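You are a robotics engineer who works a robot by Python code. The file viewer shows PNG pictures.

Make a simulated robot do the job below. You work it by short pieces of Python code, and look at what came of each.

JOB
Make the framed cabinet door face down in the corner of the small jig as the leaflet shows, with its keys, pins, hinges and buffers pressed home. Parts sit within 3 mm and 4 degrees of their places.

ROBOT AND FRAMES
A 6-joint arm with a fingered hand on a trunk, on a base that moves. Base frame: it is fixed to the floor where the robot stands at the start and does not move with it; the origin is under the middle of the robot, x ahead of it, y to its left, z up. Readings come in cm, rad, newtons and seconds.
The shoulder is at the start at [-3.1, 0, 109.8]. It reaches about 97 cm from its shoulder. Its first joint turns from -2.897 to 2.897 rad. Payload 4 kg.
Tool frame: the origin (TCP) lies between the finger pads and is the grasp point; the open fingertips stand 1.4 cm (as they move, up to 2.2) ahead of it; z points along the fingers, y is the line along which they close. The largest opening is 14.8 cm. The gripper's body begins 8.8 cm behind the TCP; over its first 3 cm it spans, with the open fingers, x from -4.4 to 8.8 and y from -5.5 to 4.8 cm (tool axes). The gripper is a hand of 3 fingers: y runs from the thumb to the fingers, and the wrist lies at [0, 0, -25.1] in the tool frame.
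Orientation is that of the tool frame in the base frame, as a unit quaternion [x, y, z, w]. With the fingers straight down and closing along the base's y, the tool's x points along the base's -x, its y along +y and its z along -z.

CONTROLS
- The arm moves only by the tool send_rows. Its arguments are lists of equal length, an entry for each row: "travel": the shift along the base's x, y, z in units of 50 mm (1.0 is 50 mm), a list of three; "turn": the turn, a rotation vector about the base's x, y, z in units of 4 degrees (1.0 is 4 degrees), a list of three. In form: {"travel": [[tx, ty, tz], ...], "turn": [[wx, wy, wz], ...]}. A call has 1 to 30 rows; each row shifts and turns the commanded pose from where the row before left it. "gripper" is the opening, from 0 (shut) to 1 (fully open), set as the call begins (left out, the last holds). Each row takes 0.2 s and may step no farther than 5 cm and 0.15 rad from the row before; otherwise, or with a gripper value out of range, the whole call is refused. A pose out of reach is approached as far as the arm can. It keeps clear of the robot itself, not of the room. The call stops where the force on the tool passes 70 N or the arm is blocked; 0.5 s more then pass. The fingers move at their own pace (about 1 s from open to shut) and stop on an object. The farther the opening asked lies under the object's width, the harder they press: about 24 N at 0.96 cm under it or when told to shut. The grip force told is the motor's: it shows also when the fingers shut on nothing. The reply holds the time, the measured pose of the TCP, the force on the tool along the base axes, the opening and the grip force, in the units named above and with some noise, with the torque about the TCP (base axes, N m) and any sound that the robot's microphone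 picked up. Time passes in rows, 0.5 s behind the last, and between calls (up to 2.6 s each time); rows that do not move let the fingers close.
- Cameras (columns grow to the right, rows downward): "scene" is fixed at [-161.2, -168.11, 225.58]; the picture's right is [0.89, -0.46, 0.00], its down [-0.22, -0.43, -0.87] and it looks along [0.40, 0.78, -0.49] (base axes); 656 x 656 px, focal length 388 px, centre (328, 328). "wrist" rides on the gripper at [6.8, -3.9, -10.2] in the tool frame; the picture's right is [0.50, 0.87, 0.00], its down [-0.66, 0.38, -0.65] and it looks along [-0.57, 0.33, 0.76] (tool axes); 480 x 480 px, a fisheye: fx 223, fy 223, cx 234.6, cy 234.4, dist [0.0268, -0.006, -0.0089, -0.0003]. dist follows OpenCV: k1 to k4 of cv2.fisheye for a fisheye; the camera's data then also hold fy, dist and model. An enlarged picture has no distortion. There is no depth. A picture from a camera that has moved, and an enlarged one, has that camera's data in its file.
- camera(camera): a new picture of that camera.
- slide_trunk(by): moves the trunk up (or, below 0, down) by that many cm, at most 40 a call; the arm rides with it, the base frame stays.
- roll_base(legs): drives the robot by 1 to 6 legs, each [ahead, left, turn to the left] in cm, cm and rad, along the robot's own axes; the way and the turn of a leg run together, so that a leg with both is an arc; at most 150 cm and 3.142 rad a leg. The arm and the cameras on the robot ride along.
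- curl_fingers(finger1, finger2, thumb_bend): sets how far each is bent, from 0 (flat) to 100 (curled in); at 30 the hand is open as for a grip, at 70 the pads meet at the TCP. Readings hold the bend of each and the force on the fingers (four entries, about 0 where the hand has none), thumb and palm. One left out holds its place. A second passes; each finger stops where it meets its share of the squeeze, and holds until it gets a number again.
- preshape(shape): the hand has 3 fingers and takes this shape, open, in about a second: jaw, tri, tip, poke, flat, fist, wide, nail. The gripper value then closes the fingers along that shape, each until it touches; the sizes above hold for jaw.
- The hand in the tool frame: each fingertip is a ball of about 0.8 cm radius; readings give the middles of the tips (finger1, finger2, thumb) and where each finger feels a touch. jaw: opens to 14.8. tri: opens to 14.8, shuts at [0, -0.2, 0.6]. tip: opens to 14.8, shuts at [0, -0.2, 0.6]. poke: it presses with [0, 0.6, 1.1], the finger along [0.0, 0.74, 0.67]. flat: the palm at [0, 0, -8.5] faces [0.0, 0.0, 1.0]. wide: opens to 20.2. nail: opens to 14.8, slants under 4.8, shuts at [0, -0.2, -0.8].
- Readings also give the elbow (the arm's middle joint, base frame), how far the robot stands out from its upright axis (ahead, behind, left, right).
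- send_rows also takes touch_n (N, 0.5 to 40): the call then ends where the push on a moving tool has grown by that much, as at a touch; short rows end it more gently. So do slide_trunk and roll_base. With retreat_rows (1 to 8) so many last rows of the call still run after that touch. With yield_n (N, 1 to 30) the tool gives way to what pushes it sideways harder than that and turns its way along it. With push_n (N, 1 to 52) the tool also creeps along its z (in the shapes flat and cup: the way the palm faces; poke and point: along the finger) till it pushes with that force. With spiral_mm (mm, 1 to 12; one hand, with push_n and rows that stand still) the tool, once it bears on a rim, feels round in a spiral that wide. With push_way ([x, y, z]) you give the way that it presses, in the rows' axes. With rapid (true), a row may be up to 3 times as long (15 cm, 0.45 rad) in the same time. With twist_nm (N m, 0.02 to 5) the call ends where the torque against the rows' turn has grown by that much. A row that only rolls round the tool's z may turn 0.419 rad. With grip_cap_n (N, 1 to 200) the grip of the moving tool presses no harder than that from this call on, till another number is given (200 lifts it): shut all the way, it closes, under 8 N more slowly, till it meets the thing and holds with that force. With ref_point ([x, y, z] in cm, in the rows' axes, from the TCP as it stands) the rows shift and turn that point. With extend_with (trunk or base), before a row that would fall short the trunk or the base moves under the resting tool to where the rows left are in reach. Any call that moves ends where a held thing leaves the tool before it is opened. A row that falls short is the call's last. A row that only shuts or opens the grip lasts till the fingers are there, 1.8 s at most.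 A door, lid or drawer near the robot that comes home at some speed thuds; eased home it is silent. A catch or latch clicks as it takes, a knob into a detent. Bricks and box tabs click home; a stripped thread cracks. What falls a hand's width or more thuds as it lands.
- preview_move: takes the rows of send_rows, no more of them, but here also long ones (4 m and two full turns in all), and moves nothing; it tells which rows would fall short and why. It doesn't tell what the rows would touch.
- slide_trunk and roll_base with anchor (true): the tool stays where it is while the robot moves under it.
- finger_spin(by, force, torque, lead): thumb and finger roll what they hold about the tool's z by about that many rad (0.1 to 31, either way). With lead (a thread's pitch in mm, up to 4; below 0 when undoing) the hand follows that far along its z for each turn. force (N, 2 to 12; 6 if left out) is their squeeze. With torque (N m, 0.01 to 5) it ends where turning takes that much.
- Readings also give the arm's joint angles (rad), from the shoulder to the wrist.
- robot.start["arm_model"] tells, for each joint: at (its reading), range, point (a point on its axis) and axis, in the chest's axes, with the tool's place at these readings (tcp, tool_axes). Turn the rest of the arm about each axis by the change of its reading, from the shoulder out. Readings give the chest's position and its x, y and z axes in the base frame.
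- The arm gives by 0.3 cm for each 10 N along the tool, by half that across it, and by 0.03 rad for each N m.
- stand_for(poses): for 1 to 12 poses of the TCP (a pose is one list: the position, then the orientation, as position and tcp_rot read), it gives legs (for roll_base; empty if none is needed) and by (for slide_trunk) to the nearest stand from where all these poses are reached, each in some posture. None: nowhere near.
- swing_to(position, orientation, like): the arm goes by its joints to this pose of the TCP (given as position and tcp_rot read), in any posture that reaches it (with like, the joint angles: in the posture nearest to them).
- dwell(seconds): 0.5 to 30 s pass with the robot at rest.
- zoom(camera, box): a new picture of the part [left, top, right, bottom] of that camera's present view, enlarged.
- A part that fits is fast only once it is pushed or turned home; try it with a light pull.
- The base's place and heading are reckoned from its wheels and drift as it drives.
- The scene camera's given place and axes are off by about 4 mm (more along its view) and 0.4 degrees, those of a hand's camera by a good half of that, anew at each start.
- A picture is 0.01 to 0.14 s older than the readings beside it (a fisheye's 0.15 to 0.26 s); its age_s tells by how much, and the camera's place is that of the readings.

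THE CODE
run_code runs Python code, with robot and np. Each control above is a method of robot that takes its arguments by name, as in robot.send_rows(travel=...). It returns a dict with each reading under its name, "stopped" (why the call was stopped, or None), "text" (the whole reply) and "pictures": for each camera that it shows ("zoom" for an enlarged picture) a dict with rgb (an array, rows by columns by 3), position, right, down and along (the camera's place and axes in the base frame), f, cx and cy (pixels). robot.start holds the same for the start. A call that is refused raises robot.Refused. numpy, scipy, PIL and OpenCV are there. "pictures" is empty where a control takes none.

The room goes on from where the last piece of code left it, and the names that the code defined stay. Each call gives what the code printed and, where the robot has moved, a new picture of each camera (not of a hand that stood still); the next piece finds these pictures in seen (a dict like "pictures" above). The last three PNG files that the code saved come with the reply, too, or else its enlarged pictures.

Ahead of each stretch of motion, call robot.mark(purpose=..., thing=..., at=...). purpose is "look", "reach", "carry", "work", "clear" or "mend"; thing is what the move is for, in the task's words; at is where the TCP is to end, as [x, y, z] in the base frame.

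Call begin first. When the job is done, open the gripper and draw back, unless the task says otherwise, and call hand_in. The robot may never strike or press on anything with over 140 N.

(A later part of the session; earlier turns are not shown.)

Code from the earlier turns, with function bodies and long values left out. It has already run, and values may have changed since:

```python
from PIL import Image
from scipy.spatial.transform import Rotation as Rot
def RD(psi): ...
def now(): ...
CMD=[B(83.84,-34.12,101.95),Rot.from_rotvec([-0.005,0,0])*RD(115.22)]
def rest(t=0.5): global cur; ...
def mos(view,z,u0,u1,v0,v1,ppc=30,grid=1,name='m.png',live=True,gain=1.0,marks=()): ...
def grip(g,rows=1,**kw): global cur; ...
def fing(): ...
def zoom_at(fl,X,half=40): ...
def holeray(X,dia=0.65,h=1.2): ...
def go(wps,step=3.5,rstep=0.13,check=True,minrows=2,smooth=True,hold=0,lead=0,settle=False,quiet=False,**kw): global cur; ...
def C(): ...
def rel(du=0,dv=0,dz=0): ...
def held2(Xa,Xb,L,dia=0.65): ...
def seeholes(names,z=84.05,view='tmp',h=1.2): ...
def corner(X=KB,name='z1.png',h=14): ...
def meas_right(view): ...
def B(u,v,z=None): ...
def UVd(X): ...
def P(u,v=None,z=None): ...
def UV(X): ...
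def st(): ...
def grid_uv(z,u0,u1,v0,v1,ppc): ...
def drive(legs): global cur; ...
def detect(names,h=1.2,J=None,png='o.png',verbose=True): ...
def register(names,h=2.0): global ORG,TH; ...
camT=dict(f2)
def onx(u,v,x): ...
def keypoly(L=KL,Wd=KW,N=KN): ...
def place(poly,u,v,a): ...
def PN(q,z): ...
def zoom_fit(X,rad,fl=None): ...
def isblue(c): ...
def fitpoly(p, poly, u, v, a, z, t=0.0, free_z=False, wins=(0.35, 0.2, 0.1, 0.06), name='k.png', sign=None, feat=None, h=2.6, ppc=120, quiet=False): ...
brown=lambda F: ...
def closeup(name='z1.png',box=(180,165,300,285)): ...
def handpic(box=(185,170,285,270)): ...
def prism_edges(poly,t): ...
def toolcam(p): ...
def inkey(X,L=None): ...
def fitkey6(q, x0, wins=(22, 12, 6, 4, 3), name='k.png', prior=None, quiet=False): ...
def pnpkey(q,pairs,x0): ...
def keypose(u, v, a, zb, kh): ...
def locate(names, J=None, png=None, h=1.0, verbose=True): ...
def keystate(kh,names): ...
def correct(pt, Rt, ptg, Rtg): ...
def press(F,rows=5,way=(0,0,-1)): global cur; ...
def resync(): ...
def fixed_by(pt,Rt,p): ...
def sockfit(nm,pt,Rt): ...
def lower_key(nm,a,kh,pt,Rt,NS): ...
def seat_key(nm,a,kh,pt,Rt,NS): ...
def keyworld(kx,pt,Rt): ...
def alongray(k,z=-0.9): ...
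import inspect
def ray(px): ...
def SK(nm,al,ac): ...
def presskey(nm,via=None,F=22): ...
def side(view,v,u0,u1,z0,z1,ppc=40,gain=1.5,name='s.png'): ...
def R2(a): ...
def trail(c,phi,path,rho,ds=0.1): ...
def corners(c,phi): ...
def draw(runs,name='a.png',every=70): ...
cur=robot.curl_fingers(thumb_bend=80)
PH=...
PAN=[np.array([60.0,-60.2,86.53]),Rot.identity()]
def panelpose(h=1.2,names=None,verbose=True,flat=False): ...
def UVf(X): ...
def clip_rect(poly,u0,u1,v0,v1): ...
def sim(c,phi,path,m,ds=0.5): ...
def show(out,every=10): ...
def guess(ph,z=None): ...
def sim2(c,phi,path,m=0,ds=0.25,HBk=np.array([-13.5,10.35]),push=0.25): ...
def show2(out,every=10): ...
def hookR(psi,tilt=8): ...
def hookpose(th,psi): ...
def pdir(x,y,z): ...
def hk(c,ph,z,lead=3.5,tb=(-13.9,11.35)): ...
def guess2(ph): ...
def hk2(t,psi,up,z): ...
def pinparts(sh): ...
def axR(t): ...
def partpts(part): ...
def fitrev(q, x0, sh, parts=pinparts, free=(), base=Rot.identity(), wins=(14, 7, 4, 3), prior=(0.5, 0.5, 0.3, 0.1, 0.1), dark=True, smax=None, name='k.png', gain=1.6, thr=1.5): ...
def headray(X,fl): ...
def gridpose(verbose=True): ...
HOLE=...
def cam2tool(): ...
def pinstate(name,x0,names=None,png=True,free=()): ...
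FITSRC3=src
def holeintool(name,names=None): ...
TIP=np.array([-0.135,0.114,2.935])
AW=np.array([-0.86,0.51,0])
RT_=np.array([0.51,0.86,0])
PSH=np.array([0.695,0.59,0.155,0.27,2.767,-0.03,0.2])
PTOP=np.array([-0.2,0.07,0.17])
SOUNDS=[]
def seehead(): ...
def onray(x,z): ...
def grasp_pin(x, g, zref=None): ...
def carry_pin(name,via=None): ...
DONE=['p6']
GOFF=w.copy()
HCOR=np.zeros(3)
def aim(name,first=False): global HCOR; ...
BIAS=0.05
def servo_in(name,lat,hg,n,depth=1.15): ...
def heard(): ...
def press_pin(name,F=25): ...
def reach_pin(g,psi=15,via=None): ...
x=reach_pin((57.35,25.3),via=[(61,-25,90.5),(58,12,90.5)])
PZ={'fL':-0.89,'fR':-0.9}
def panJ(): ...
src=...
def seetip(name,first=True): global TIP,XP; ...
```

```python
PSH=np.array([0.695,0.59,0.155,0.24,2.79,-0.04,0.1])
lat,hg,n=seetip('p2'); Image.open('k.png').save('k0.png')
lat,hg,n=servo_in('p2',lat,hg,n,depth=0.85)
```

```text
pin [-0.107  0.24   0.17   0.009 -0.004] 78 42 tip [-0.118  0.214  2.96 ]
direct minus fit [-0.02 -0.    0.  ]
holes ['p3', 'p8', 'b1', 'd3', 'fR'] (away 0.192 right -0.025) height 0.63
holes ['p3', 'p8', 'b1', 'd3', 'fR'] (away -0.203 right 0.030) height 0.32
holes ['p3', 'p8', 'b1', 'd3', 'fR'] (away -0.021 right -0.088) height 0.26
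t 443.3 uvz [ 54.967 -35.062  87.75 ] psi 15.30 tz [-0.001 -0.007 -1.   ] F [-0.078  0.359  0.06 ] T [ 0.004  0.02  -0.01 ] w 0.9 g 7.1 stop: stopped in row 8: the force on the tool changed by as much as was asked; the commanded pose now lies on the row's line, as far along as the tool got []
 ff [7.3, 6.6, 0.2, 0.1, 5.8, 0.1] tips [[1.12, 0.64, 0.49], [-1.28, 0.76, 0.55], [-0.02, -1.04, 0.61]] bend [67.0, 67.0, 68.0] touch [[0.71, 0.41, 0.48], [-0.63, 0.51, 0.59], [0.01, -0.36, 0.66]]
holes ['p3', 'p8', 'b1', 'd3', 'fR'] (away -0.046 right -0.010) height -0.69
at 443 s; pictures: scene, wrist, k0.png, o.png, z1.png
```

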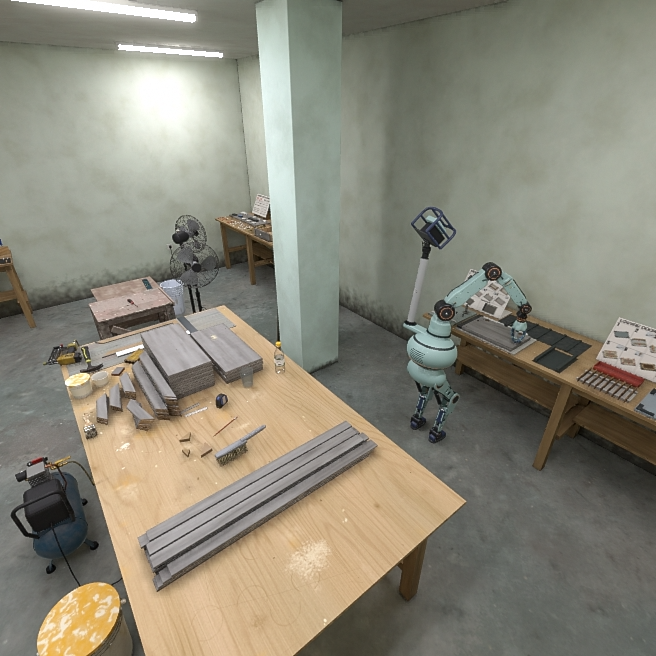

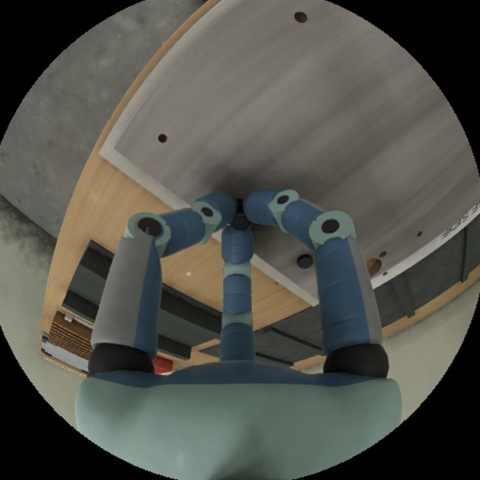

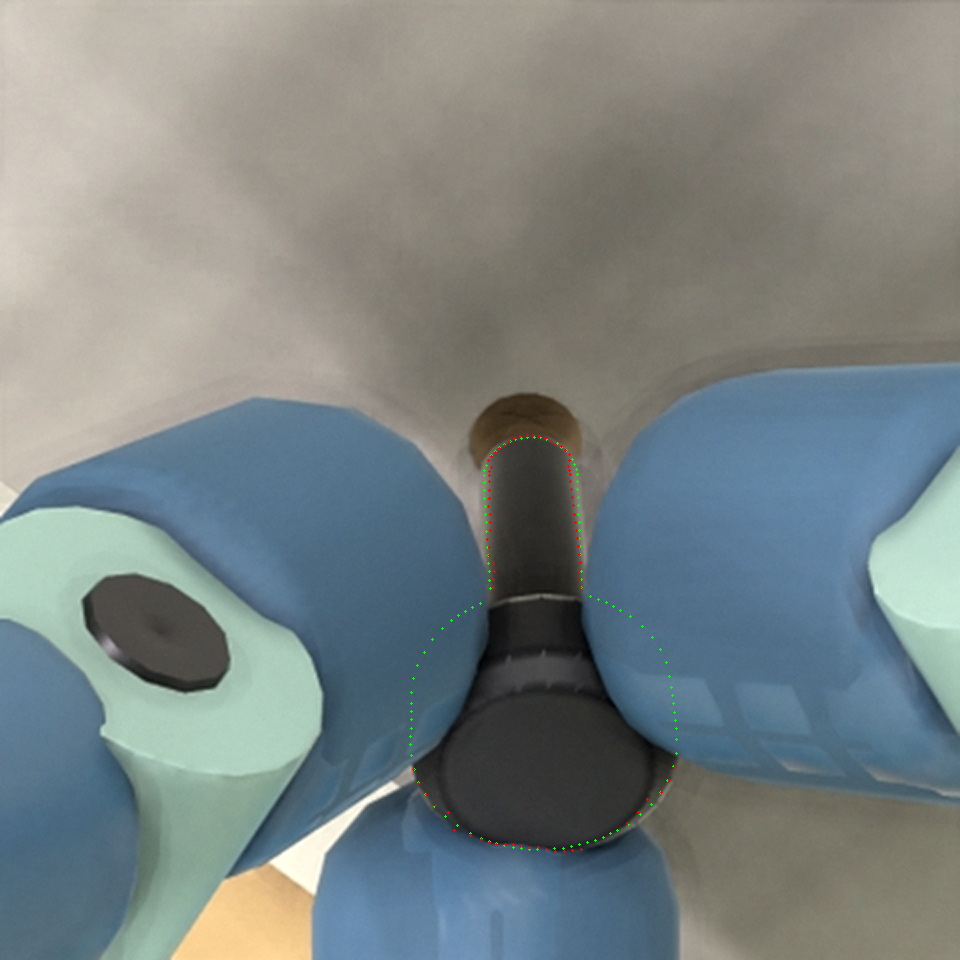

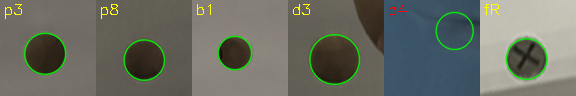

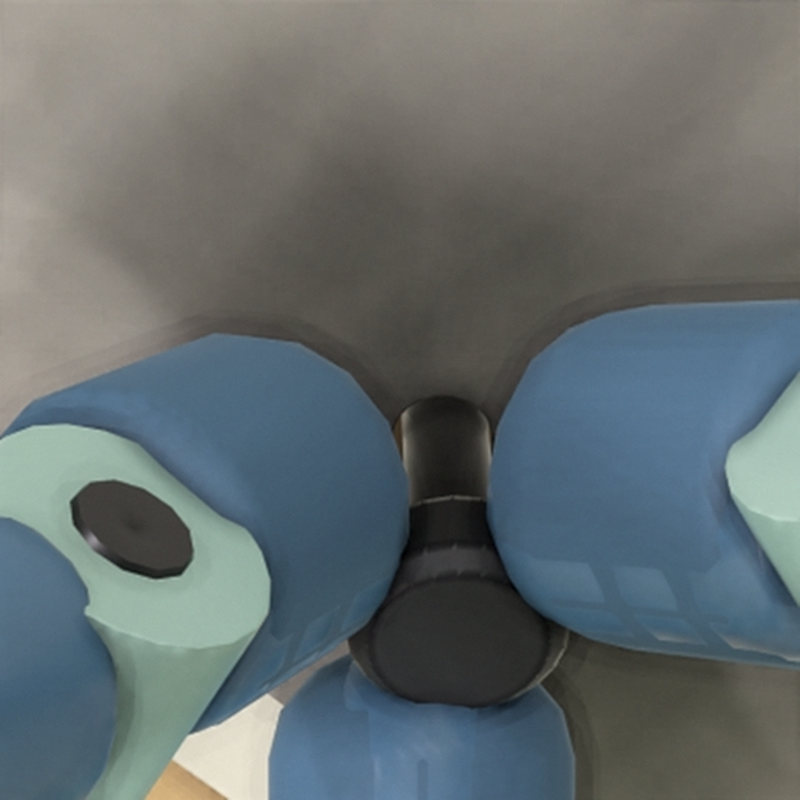

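```python
def press_pin(name,lat,hg,F=25):
    u,v=HOLE[name]; robot.mark(purpose='work',thing='pin',at=list(map(float,P(u,v,87.5))))
    hxy=(TIP+lat-BIAS*AW)*[1,1,0]; sh=CMD[1].apply(hxy-[-0.1,0.05,0])
    go([rel(0,0,0.1),(CMD[0]+[0,0,1.7]+sh,CMD[1])],step=0.6,gripper=0.15,lead=1,quiet=True); hs=heard()
    go([rel(0,0,-0.05)],step=0.05,minrows=2,gripper=0.0,hold=1,quiet=True); hs+=heard()
    go([rel(0,0,-2.0)],step=0.4,touch_n=8,quiet=True); hs+=heard(); print('first stop z',now()[0][2],cur['stopped'] is not None)
    press(F,rows=7); hs+=heard(); rest(); hs+=heard(); st()
    h,n,d=holeintool(name,[k for k in PH if k not in DONE and k!=name]); print('panel under tool',h.round(2),'sounds',hs); closeup('z2.png',(195,160,275,240)); SOUNDS.append((name,hs))
    ok=any('snap' in s for s in hs) and h[2]<2.05
    if ok: DONE.append(name)
    return ok
ok=press_pin('p2',lat,hg)
if ok: x=reach_pin((57.35,31.3),via=[(55.5,-25,90.5),(56.5,18,90.5)])
```

```text
first stop z 88.39 True
t 450.2 uvz [ 54.927 -34.892  87.54 ] psi 15.36 tz [ 0.009 -0.008 -1.   ] F [ 0.588 -0.176 14.02 ] T [ 0.024 -0.096  0.   ] w 0.0 g 7.1 stop: None ['heard: snap']
 ff [0.0, 24.2, 0.0, 0.1, 0.0, 0.0] tips [[0.6, 0.29, 0.57], [-0.55, 0.37, 0.54], [0.09, -0.68, 0.63]] bend [71.0, 71.0, 70.0] touch [None, [-0.3, 0.24, 1.15], None]
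['heard: snap']
t 450.8 uvz [ 54.927 -34.892  87.54 ] psi 15.36 tz [ 0.009 -0.008 -1.   ] F [ 0.716  0.085 23.19 ] T [ 0.035 -0.088 -0.03 ] w 0.0 g 6.9 stop: None []
panel under tool [-0.05  0.    1.92] sounds ['heard: snap']
t 457.6 uvz [57.235 31.242 85.54 ] psi 15.36 tz [ 0.    -0.006 -1.   ] F [-0.096  0.088 -0.32 ] T [-0.019 -0.047 -0.05 ] w 2.58 g 0.1 stop: None []
head [-0.177  0.112  0.274  0.001  0.004] 57 49
at 458 s; pictures: scene, wrist, o.png, z2.png, k.png
```

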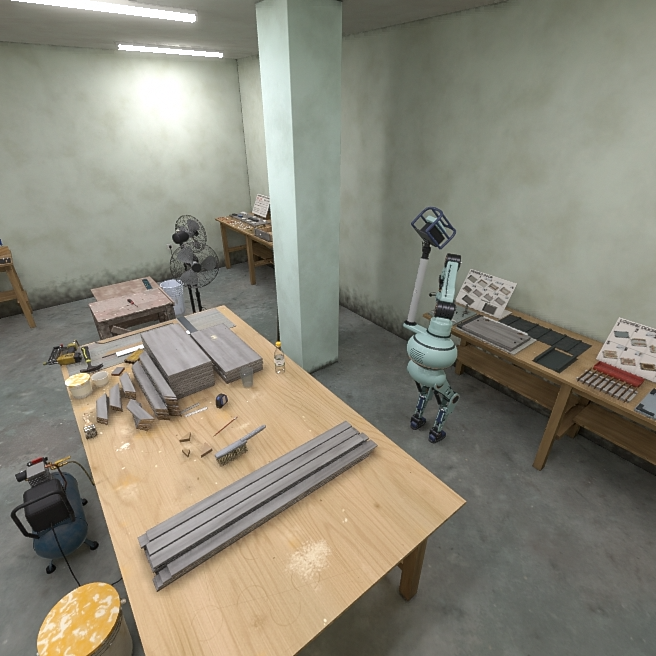

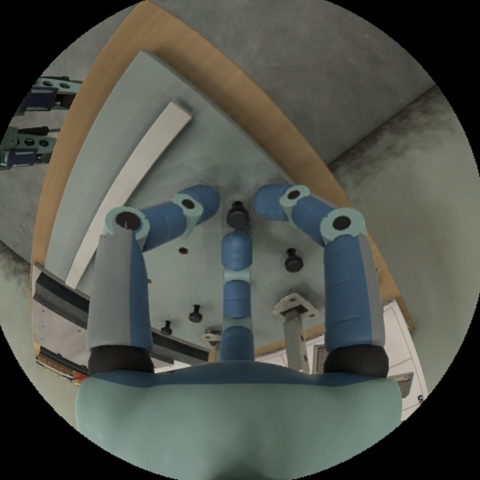

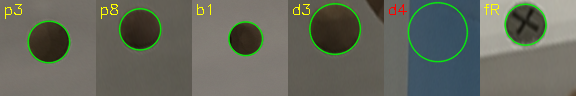

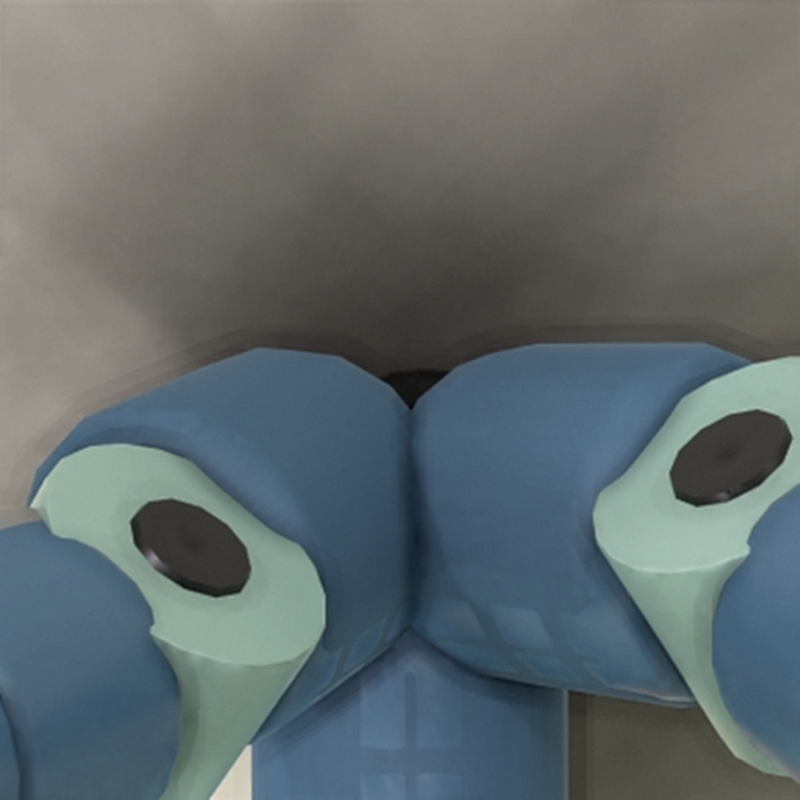

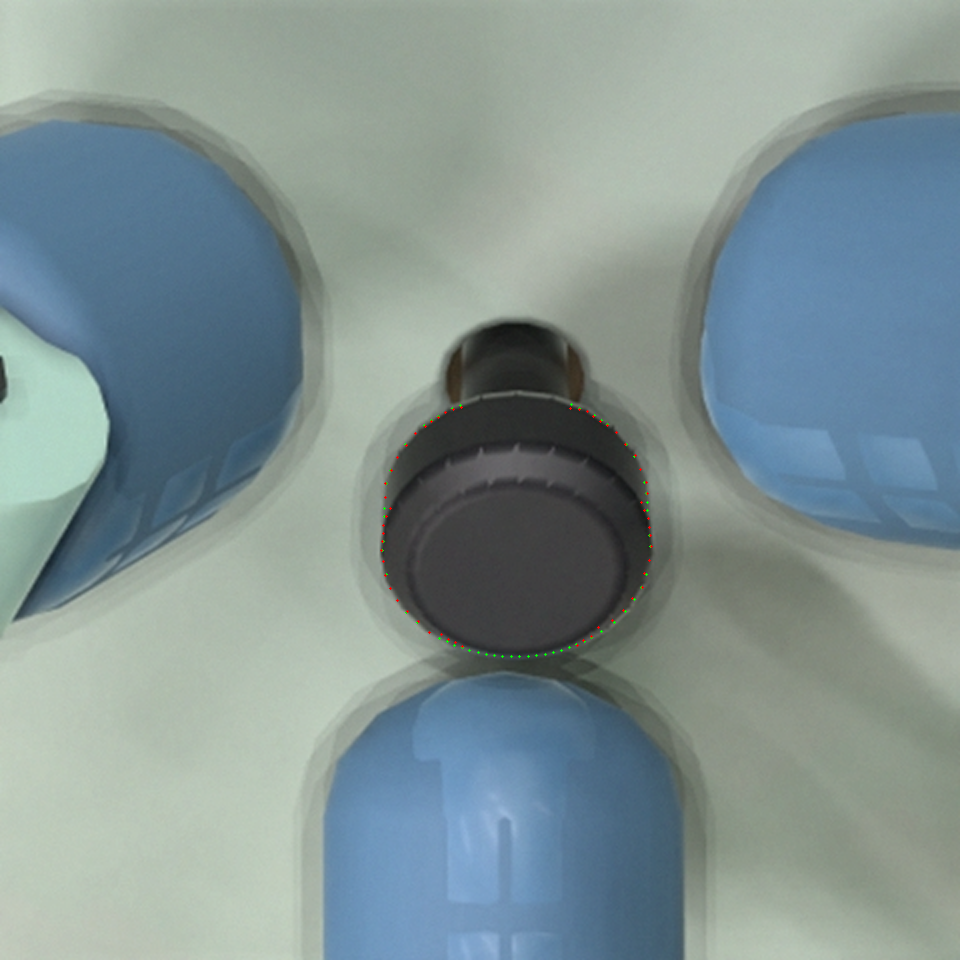

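```python
HOFF=B(-0.2,0.0,0.2)
w=grasp_pin(x,(57.35,31.3))
lat,hg,n=carry_pin('p3',via=[(55.5,16,91.5),(50,-15,91.5)])
```

```text
grasp shift [-0.03  0.05 -0.03]
t 459.5 uvz [57.245 31.24  85.54 ] psi 15.36 tz [ 0.    -0.006 -1.   ] F [-0.012 -0.069  0.15 ] T [ 0.03  -0.005  0.02 ] w 1.01 g 6.8 stop: None []
 ff [6.3, 6.8, 0.1, 0.0, 6.7, 0.0] tips [[1.02, 0.57, 0.64], [-1.07, 0.68, 0.61], [0.0, -1.18, 0.61]] bend [68.0, 68.0, 67.0]
t 465.6 uvz [ 48.551 -24.571  89.78 ] psi 15.36 tz [ 0.    -0.006 -1.   ] F [-0.024  0.319  0.08 ] T [-0.021 -0.006  0.   ] w 0.97 g 7.2 stop: None []
 ff [6.1, 6.8, 0.0, 0.0, 6.2, 0.1] tips [[1.02, 0.57, 0.64], [-0.98, 0.66, 0.48], [0.0, -1.18, 0.61]] bend [68.0, 68.0, 67.0] touch [[0.47, 0.34, 0.66], [-0.6, 0.3, 0.61], [0.09, -0.82, 0.64]]
pin [-0.179 -0.083  0.236 -0.066 -0.045] 79 46 tip [-0.305  0.102  3.017]
direct minus fit [-0.055 -0.     0.   ]
holes ['p4', 'p7', 'd2', 'd4'] (away 0.057 right 0.106) height 1.14
at 466 s; pictures: scene, wrist, k.png, o.png
```

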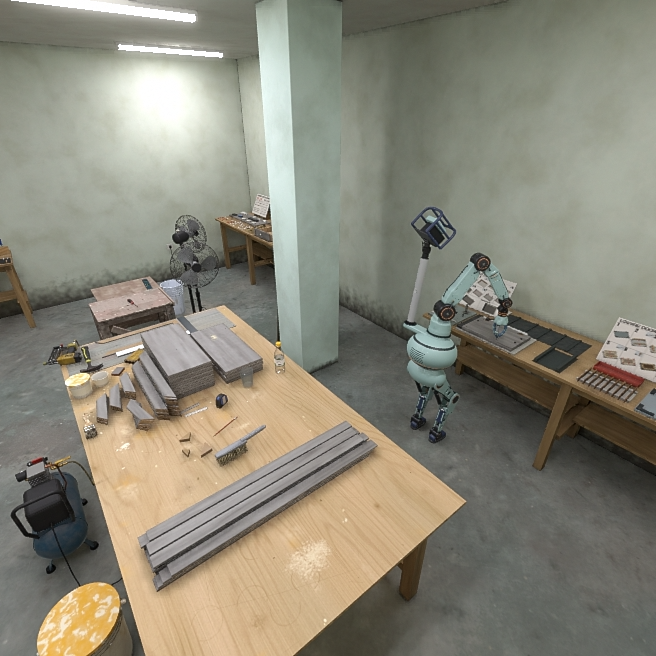

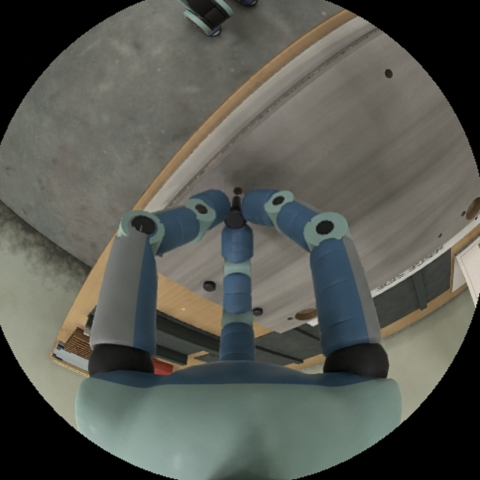

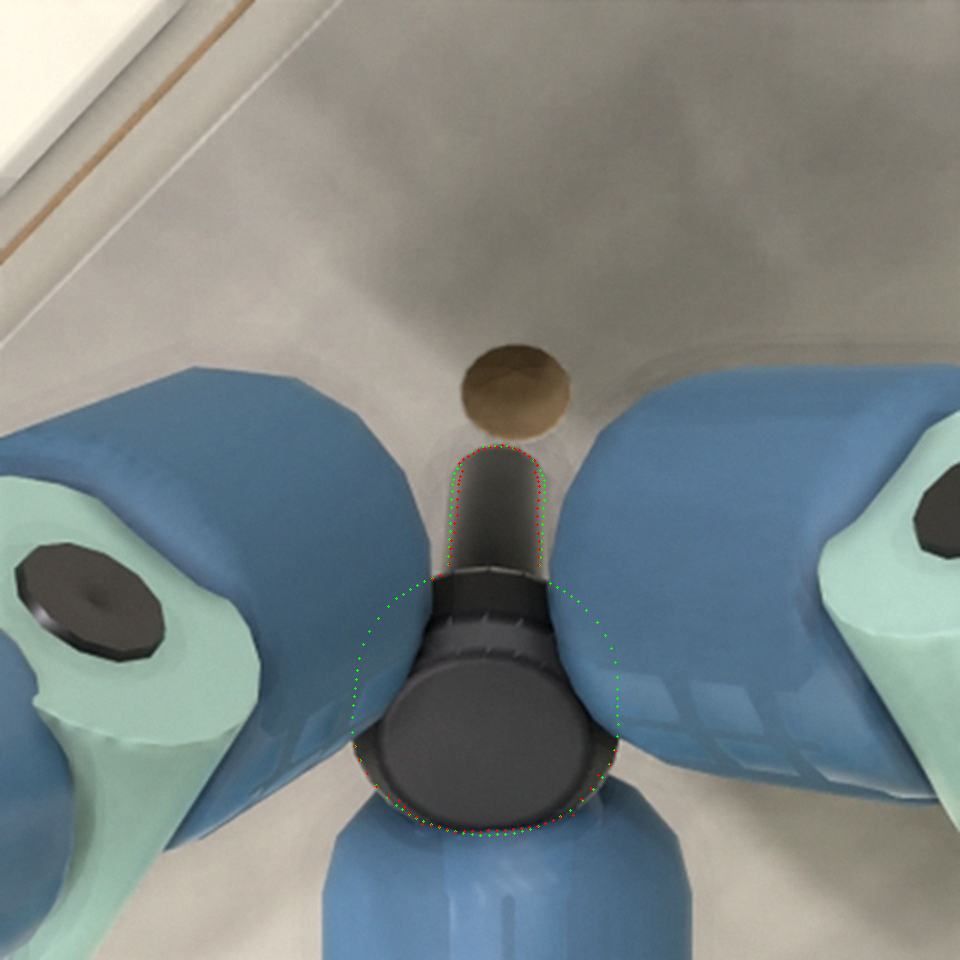

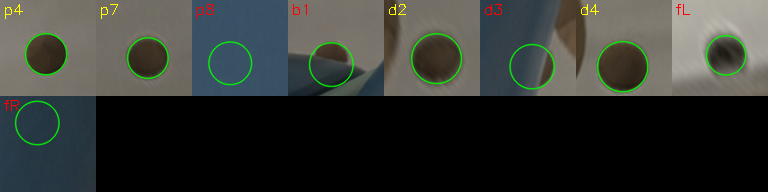

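```python
def aim(name,first=False):
    global HCOR
    oth=[k for k in PH if k not in DONE and k!=name]
    h,n,d=holeintool(name,oth)
    if first: HCOR=np.zeros(3)
    if (h-TIP)@n>0.15:
        d2=detect([name],0.8,panJ(),None,False)
        if name in d2:
            tt,td=cam2tool(); c=camT['position']; r=tt(d2[name]['X'])-c; hc=c+r*((h-c)@n)/(r@n)-h
            if first or np.linalg.norm(hc-HCOR)<0.08: HCOR=hc
            print(' direct minus fit',hc.round(3))
    e=h+HCOR-TIP; hg=e@n; lat=e-hg*n+BIAS*AW
    print('holes',list(d or []),'(away %.3f right %.3f)'%(lat@AW,lat@RT_),'height %.2f'%hg); return lat,hg,n
def servo_in(name,lat,hg,n,depth=0.85):
    ax=axR(XP[3:]).apply([0,0,1]); rv=np.cross(ax,n); print('lean %.1f'%np.degrees(np.linalg.norm(rv)))
    dR=Rot.from_rotvec(rv*0.85 if np.linalg.norm(rv)>0.035 else np.zeros(3))
    go([(CMD[0]+CMD[1].apply(lat+n*(hg-0.3)+TIP-dR.apply(TIP)),CMD[1]*dR)],step=0.35,rstep=0.03,settle=True,quiet=True)
    lat,hg,n=aim(name)
    for k in range(2):
        if np.linalg.norm(lat)<=0.09: break
        go([(CMD[0]+CMD[1].apply(lat*0.85+n*(hg-0.22)),CMD[1])],step=0.35,settle=True,quiet=True); lat,hg,n=aim(name)
    p1=CMD[0]+CMD[1].apply(lat*0.8+n*0.03)
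    go([(p1,CMD[1]),(p1+CMD[1].apply(n*(hg+depth)),CMD[1])],step=0.2,touch_n=2.5,settle=True,smooth=False); fing()
    lat,hg,n=aim(name); closeup('z1.png',(195,160,275,240)); return lat,hg,n
lat,hg,n=servo_in('p3',lat,hg,n)
```

```text
lean 4.4
holes ['p4', 'p7', 'd2', 'd4'] (away -0.195 right 0.066) height 0.30
holes ['p4', 'p7', 'b1', 'd2', 'd4'] (away 0.022 right -0.024) height 0.14
t 471.1 uvz [ 49.027 -24.524  87.81 ] psi 15.19 tz [-0.057  0.02  -0.998] F [ 0.049 -0.578  1.05 ] T [-0.008  0.012  0.   ] w 1.0 g 6.6 stop: stopped in row 7: the force on the tool changed by as much as was asked; the commanded pose now lies on the row's line, as far along as the tool got []
 ff [6.2, 7.4, 0.0, 0.0, 7.0, 0.1] tips [[1.02, 0.57, 0.64], [-1.13, 0.64, 0.59], [0.0, -1.18, 0.61]] bend [68.0, 68.0, 67.0] touch [[0.44, 0.34, 0.57], [-0.65, 0.35, 0.53], [-0.16, -0.8, 0.6]]
holes ['p4', 'p7', 'd2', 'd4'] (away 0.047 right -0.062) height -0.75
at 471 s; pictures: scene, wrist, o.png, z1.png
```

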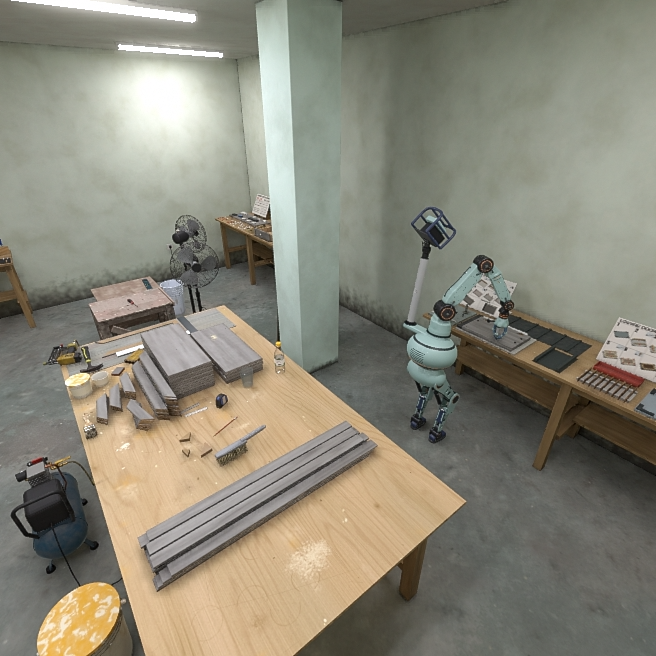

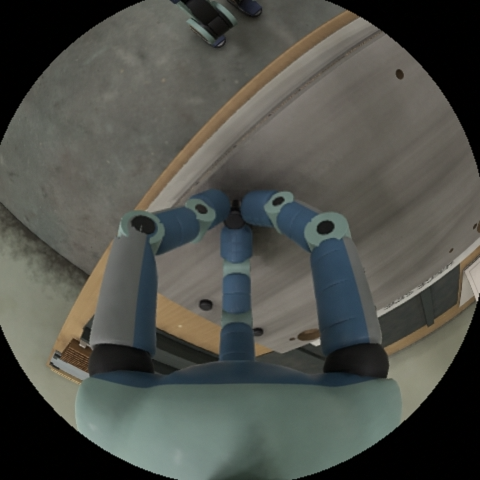

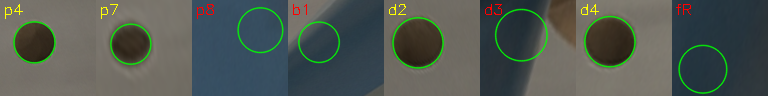

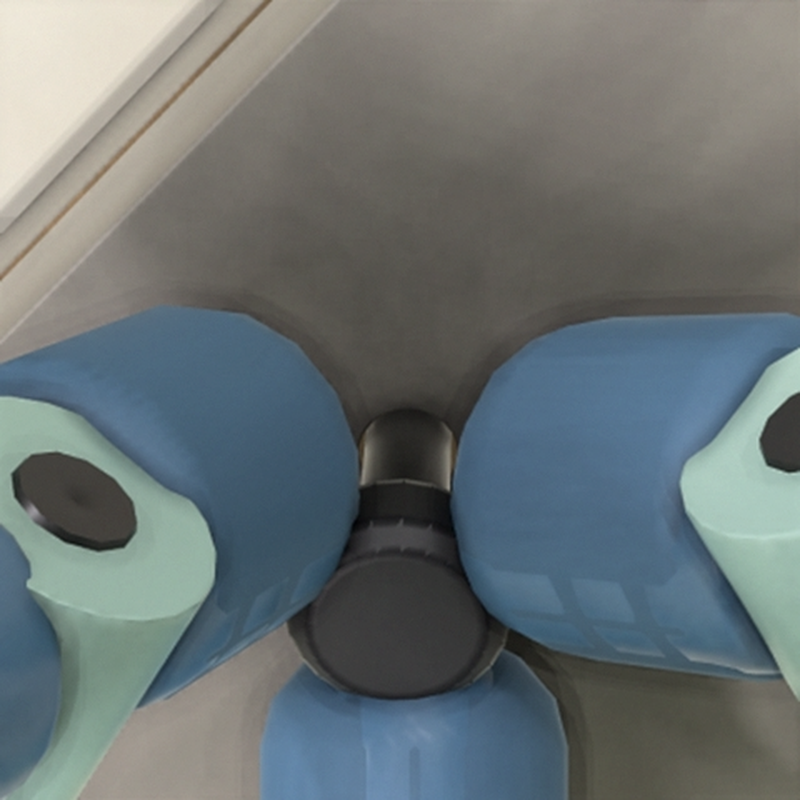

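```python
def press_pin(name,lat,hg,n,F=25):
    u,v=HOLE[name]; robot.mark(purpose='work',thing='pin',at=list(map(float,P(u,v,87.5))))
    R=RD(15); hw=CMD[0]+CMD[1].apply(TIP+lat-BIAS*AW+hg*n); t=hw-R.apply([-0.1,0.05,0]); t[2]=CMD[0][2]+1.7
    go([rel(0,0,0.1),(t,R)],step=0.6,gripper=0.15,lead=1,quiet=True); hs=heard()
    go([rel(0,0,-0.05)],step=0.05,minrows=2,gripper=0.0,hold=1,quiet=True); hs+=heard()
    go([rel(0,0,-2.0)],step=0.4,touch_n=8,quiet=True); hs+=heard(); print('first stop z',now()[0][2],cur['stopped'] is not None)
    press(F,rows=7); hs+=heard(); rest(); hs+=heard(); st()
    h,n,d=holeintool(name,[k for k in PH if k not in DONE and k!=name]); print('panel under tool',h.round(2),'sounds',hs); closeup('z2.png',(195,160,275,240)); SOUNDS.append((name,hs))
    ok=any('snap' in s for s in hs) and h[2]<2.1
    if ok: DONE.append(name)
    return ok
ok=press_pin('p3',lat,hg,n)
if ok: x=reach_pin((63.35,25.3),via=[(50.5,-14,90.5),(57.5,17,90.5),(60.5,24,90)])
```

```text
first stop z 88.33 True
t 478.4 uvz [ 48.877 -24.792  87.49 ] psi 15.36 tz [ 0.006 -0.005 -1.   ] F [ 0.626  0.945 14.27 ] T [-0.097  0.027  0.   ] w 0.03 g 5.4 stop: None ['heard: snap']
 ff [0.0, 18.8, 0.0, 0.1, 17.3, 0.1] tips [[0.54, 0.5, 0.69], [-0.71, 0.38, 0.56], [0.07, -0.5, 0.66]] bend [70.0, 70.0, 70.0] touch [None, [-0.51, 0.17, 1.19], [-0.03, -0.39, 1.14]]
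['heard: snap']
t 478.9 uvz [ 48.877 -24.792  87.49 ] psi 15.36 tz [ 0.006 -0.005 -1.   ] F [ 0.491  0.359 24.26 ] T [-0.053 -0.011 -0.02 ] w 0.03 g 5.0 stop: None []
panel under tool [-0.04  0.    1.84] sounds ['heard: snap']
t 484.9 uvz [63.284 25.235 85.78 ] psi 15.30 tz [ 0.002 -0.004 -1.   ] F [-0.006  0.021 -0.01 ] T [-0.016  0.023 -0.04 ] w 2.41 g 0.0 stop: None []
head [-0.082  0.127  0.35   0.001  0.005] 68 59
at 485 s; pictures: scene, wrist, o.png, z2.png, k.png
```

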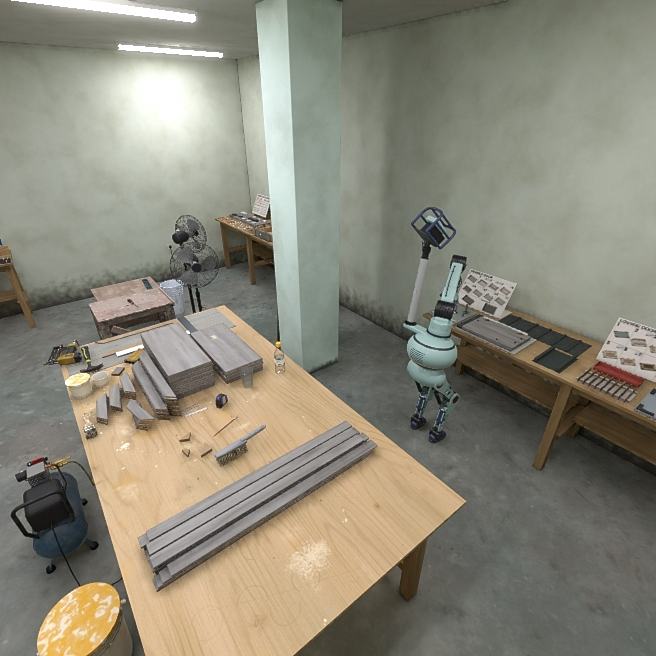

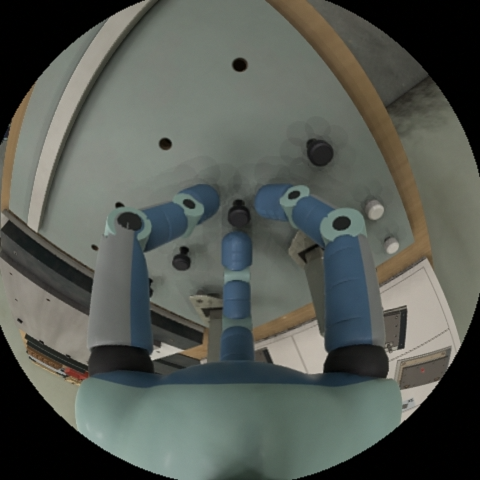

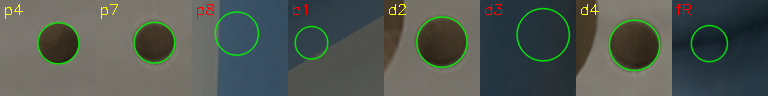

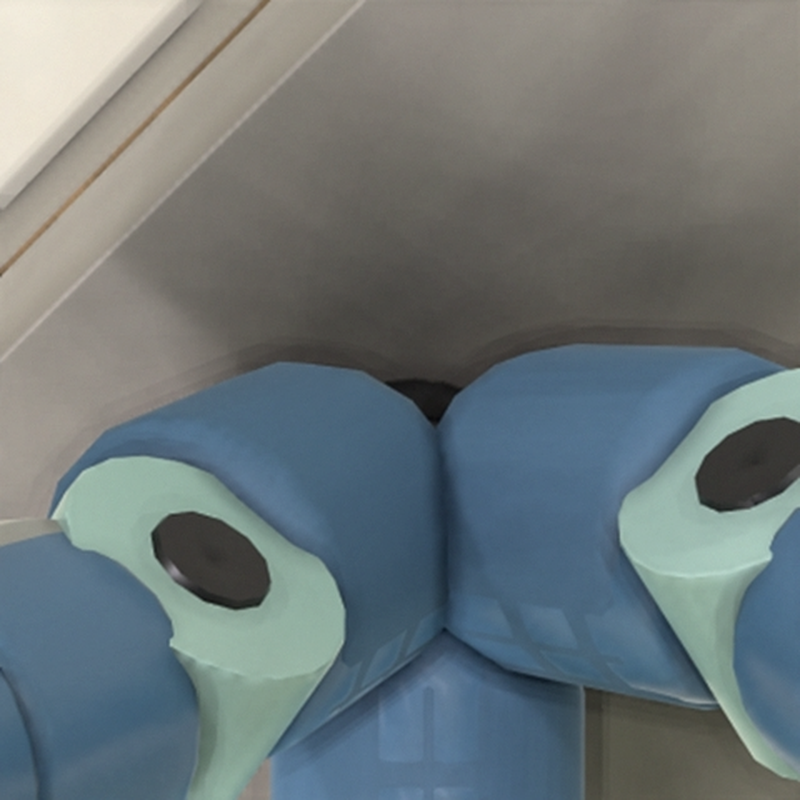

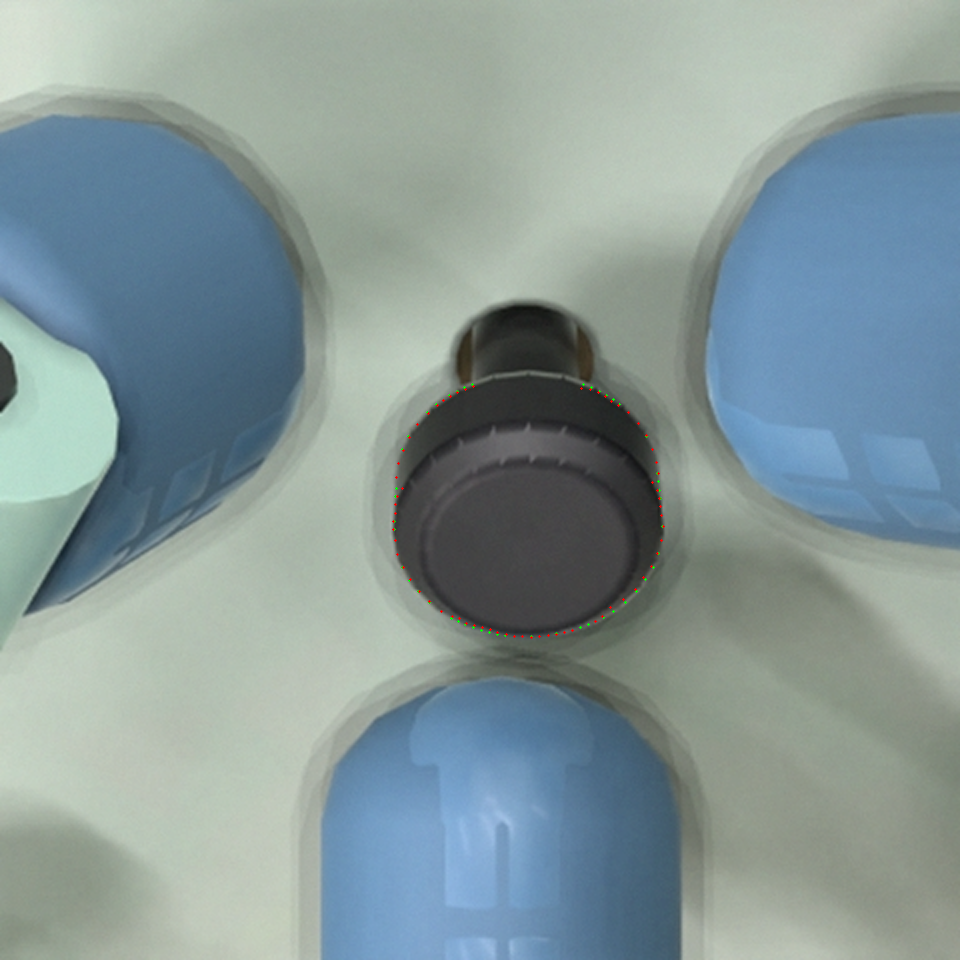

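```python
mos('V35',85.05,62,78,9,35,ppc=38,gain=1.3,name='m.png')
w=grasp_pin(x,(63.35,25.3))
lat,hg,n=carry_pin('p4',via=[(59.5,22.5,91.2),(51,-2,91.5)])
```

```text
grasp shift [0.01 0.1  0.13]
t 486.9 uvz [63.271 25.105 85.67 ] psi 15.30 tz [ 0.001 -0.001 -1.   ] F [-0.04   0.688  0.18 ] T [-0.012 -0.008  0.01 ] w 0.92 g 7.4 stop: None []
 ff [7.1, 6.5, 0.1, 0.1, 6.3, 0.0] tips [[1.11, 0.53, 0.57], [-1.11, 0.72, 0.63], [0.02, -1.15, 0.62]] bend [68.0, 67.0, 68.0] touch [[0.62, 0.41, 0.64], [-0.74, 0.55, 0.52], [0.07, -0.68, 0.62]]
t 492.1 uvz [ 48.59  -10.753  89.69 ] psi 15.30 tz [ 0.002 -0.004 -1.   ] F [-0.126 -0.191 -0.53 ] T [-0.005 -0.03   0.01 ] w 1.02 g 7.1 stop: None []
 ff [6.7, 6.3, 0.0, 0.0, 5.5, 0.0] tips [[0.97, 0.61, 0.63], [-1.11, 0.72, 0.63], [-0.02, -1.05, 0.48]] bend [68.0, 67.0, 68.0] touch [[0.44, 0.4, 0.62], [-0.71, 0.51, 0.51], [0.04, -0.56, 0.51]]
pin [-0.175  0.09   0.183  0.006  0.037] 82 48 tip [-0.071  0.073  2.971]
 direct minus fit [-0.008 -0.018  0.   ]
holes ['p5', 'p8', 'b2', 'd1', 'd2', 'fL', 'fR'] (away 0.221 right 0.133) height 1.07
at 492 s; pictures: scene, wrist, m.png, k.png, o.png
```

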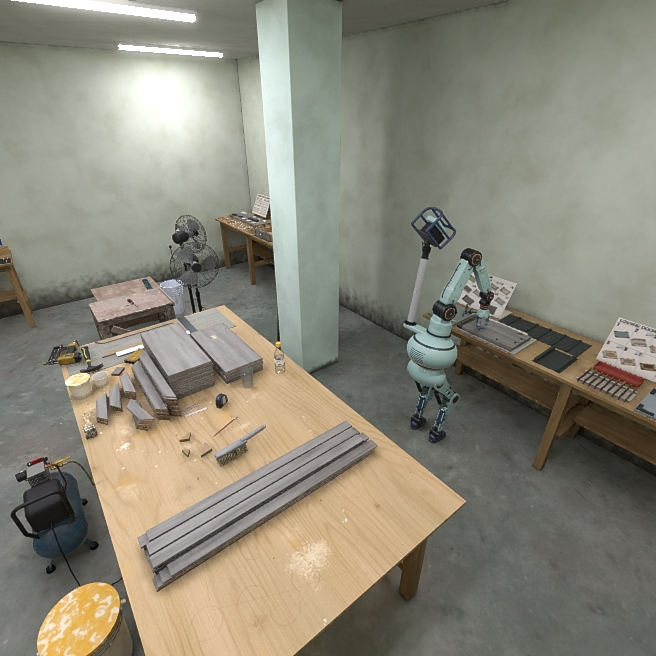

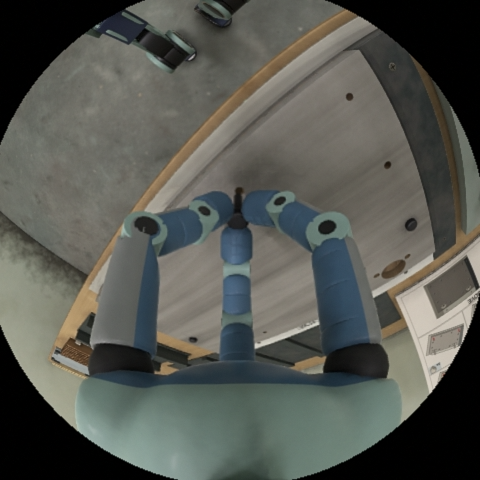

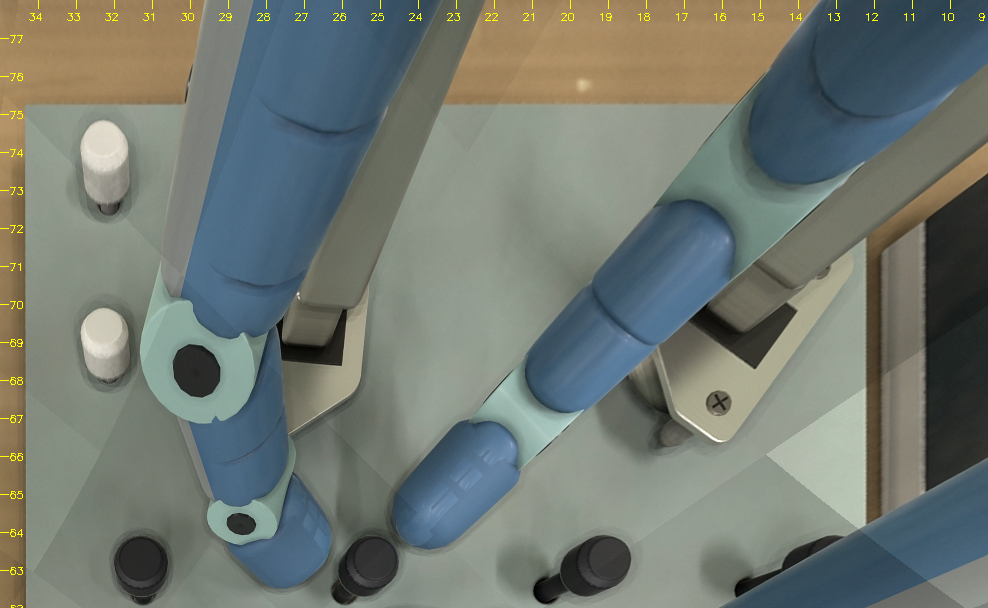

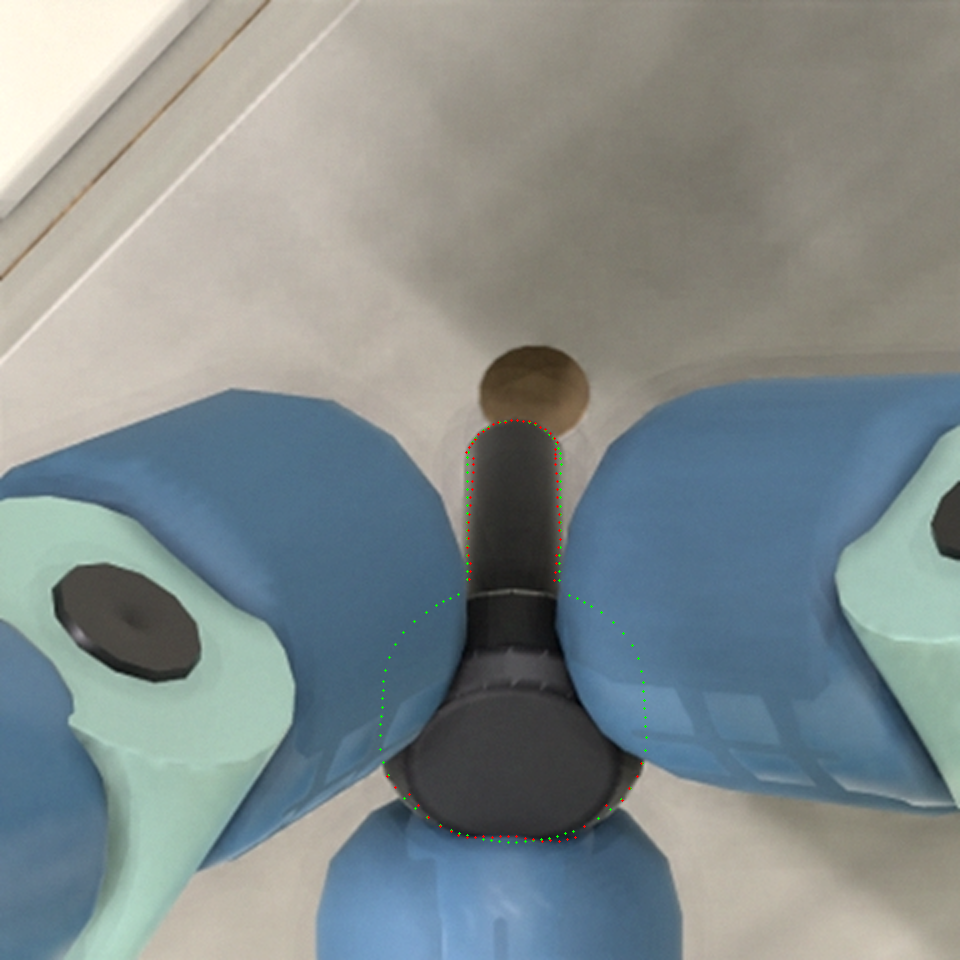

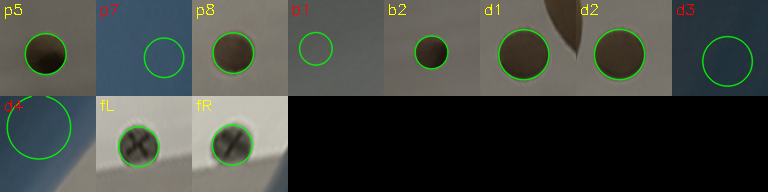

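```python
lat,hg,n=servo_in('p4',lat-0.1*AW,hg,n)
ok=False
if hg<-0.5: ok=press_pin('p4',lat,hg,n)
if ok: x=reach_pin((63.35,31.3),psi=-15,via=[(50.5,0,90.5,10),(57,24,90.5,-10),(60.5,30.5,90)])
```

```text
lean 2.2
 direct minus fit [-0.036 -0.001  0.001]
holes ['p5', 'p8', 'b2', 'd1', 'd2'] (away 0.079 right -0.131) height 0.44
 direct minus fit [-0.058 -0.008  0.002]
holes ['p5', 'p8', 'b2', 'd1', 'd2'] (away 0.020 right -0.001) height 0.23
t 497.6 uvz [ 48.773 -10.755  87.92 ] psi 15.21 tz [ 0.016 -0.036 -0.999] F [-0.296  0.561 -0.12 ] T [0.002 0.01  0.   ] w 1.02 g 6.9 stop: stopped in row 8: the force on the tool changed by as much as was asked; the commanded pose now lies on the row's line, as far along as the tool got []
 ff [7.0, 7.2, 0.1, 0.0, 6.0, 0.1] tips [[0.99, 0.66, 0.57], [-1.26, 0.7, 0.41], [-0.02, -1.05, 0.48]] bend [68.0, 67.0, 67.0] touch [[0.54, 0.35, 0.6], [-0.7, 0.56, 0.51], [-0.01, -0.61, 0.63]]
holes ['p5', 'p8', 'b2', 'd1', 'd2'] (away -0.014 right -0.000) height -0.62
first stop z 88.41 True
t 504.9 uvz [ 48.991 -10.611  87.71 ] psi 15.20 tz [ 0.006 -0.011 -1.   ] F [ 0.112  1.991 15.02 ] T [ 0.079 -0.014  0.02 ] w 0.0 g 6.9 stop: None ['heard: snap']
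 ff [28.4, 0.1, 0.0, 0.0, 0.0, 0.0] tips [[0.46, 0.12, 0.64], [-0.65, 0.22, 0.56], [-0.02, -0.78, 0.65]] bend [71.0, 70.0, 70.0] touch [[0.29, -0.03, 1.1], None, None]
['heard: snap']
t 505.5 uvz [ 48.991 -10.611  87.71 ] psi 15.20 tz [ 0.006 -0.008 -1.   ] F [ 0.36   3.268 23.1  ] T [ 0.103 -0.049 -0.01 ] w 0.0 g 6.8 stop: None []
panel under tool [-0.09 -0.1   1.99] sounds ['heard: snap']
t 511.0 uvz [63.533 31.184 85.54 ] psi -14.90 tz [-0.002 -0.004 -1.   ] F [-0.371  0.086  0.28 ] T [ 0.02  -0.004  0.03 ] w 2.49 g 0.0 stop: None []
head [-0.044 -0.096  0.284  0.003  0.004] 70 57
at 511 s; pictures: scene, wrist, o.png, z2.png, k.png
```

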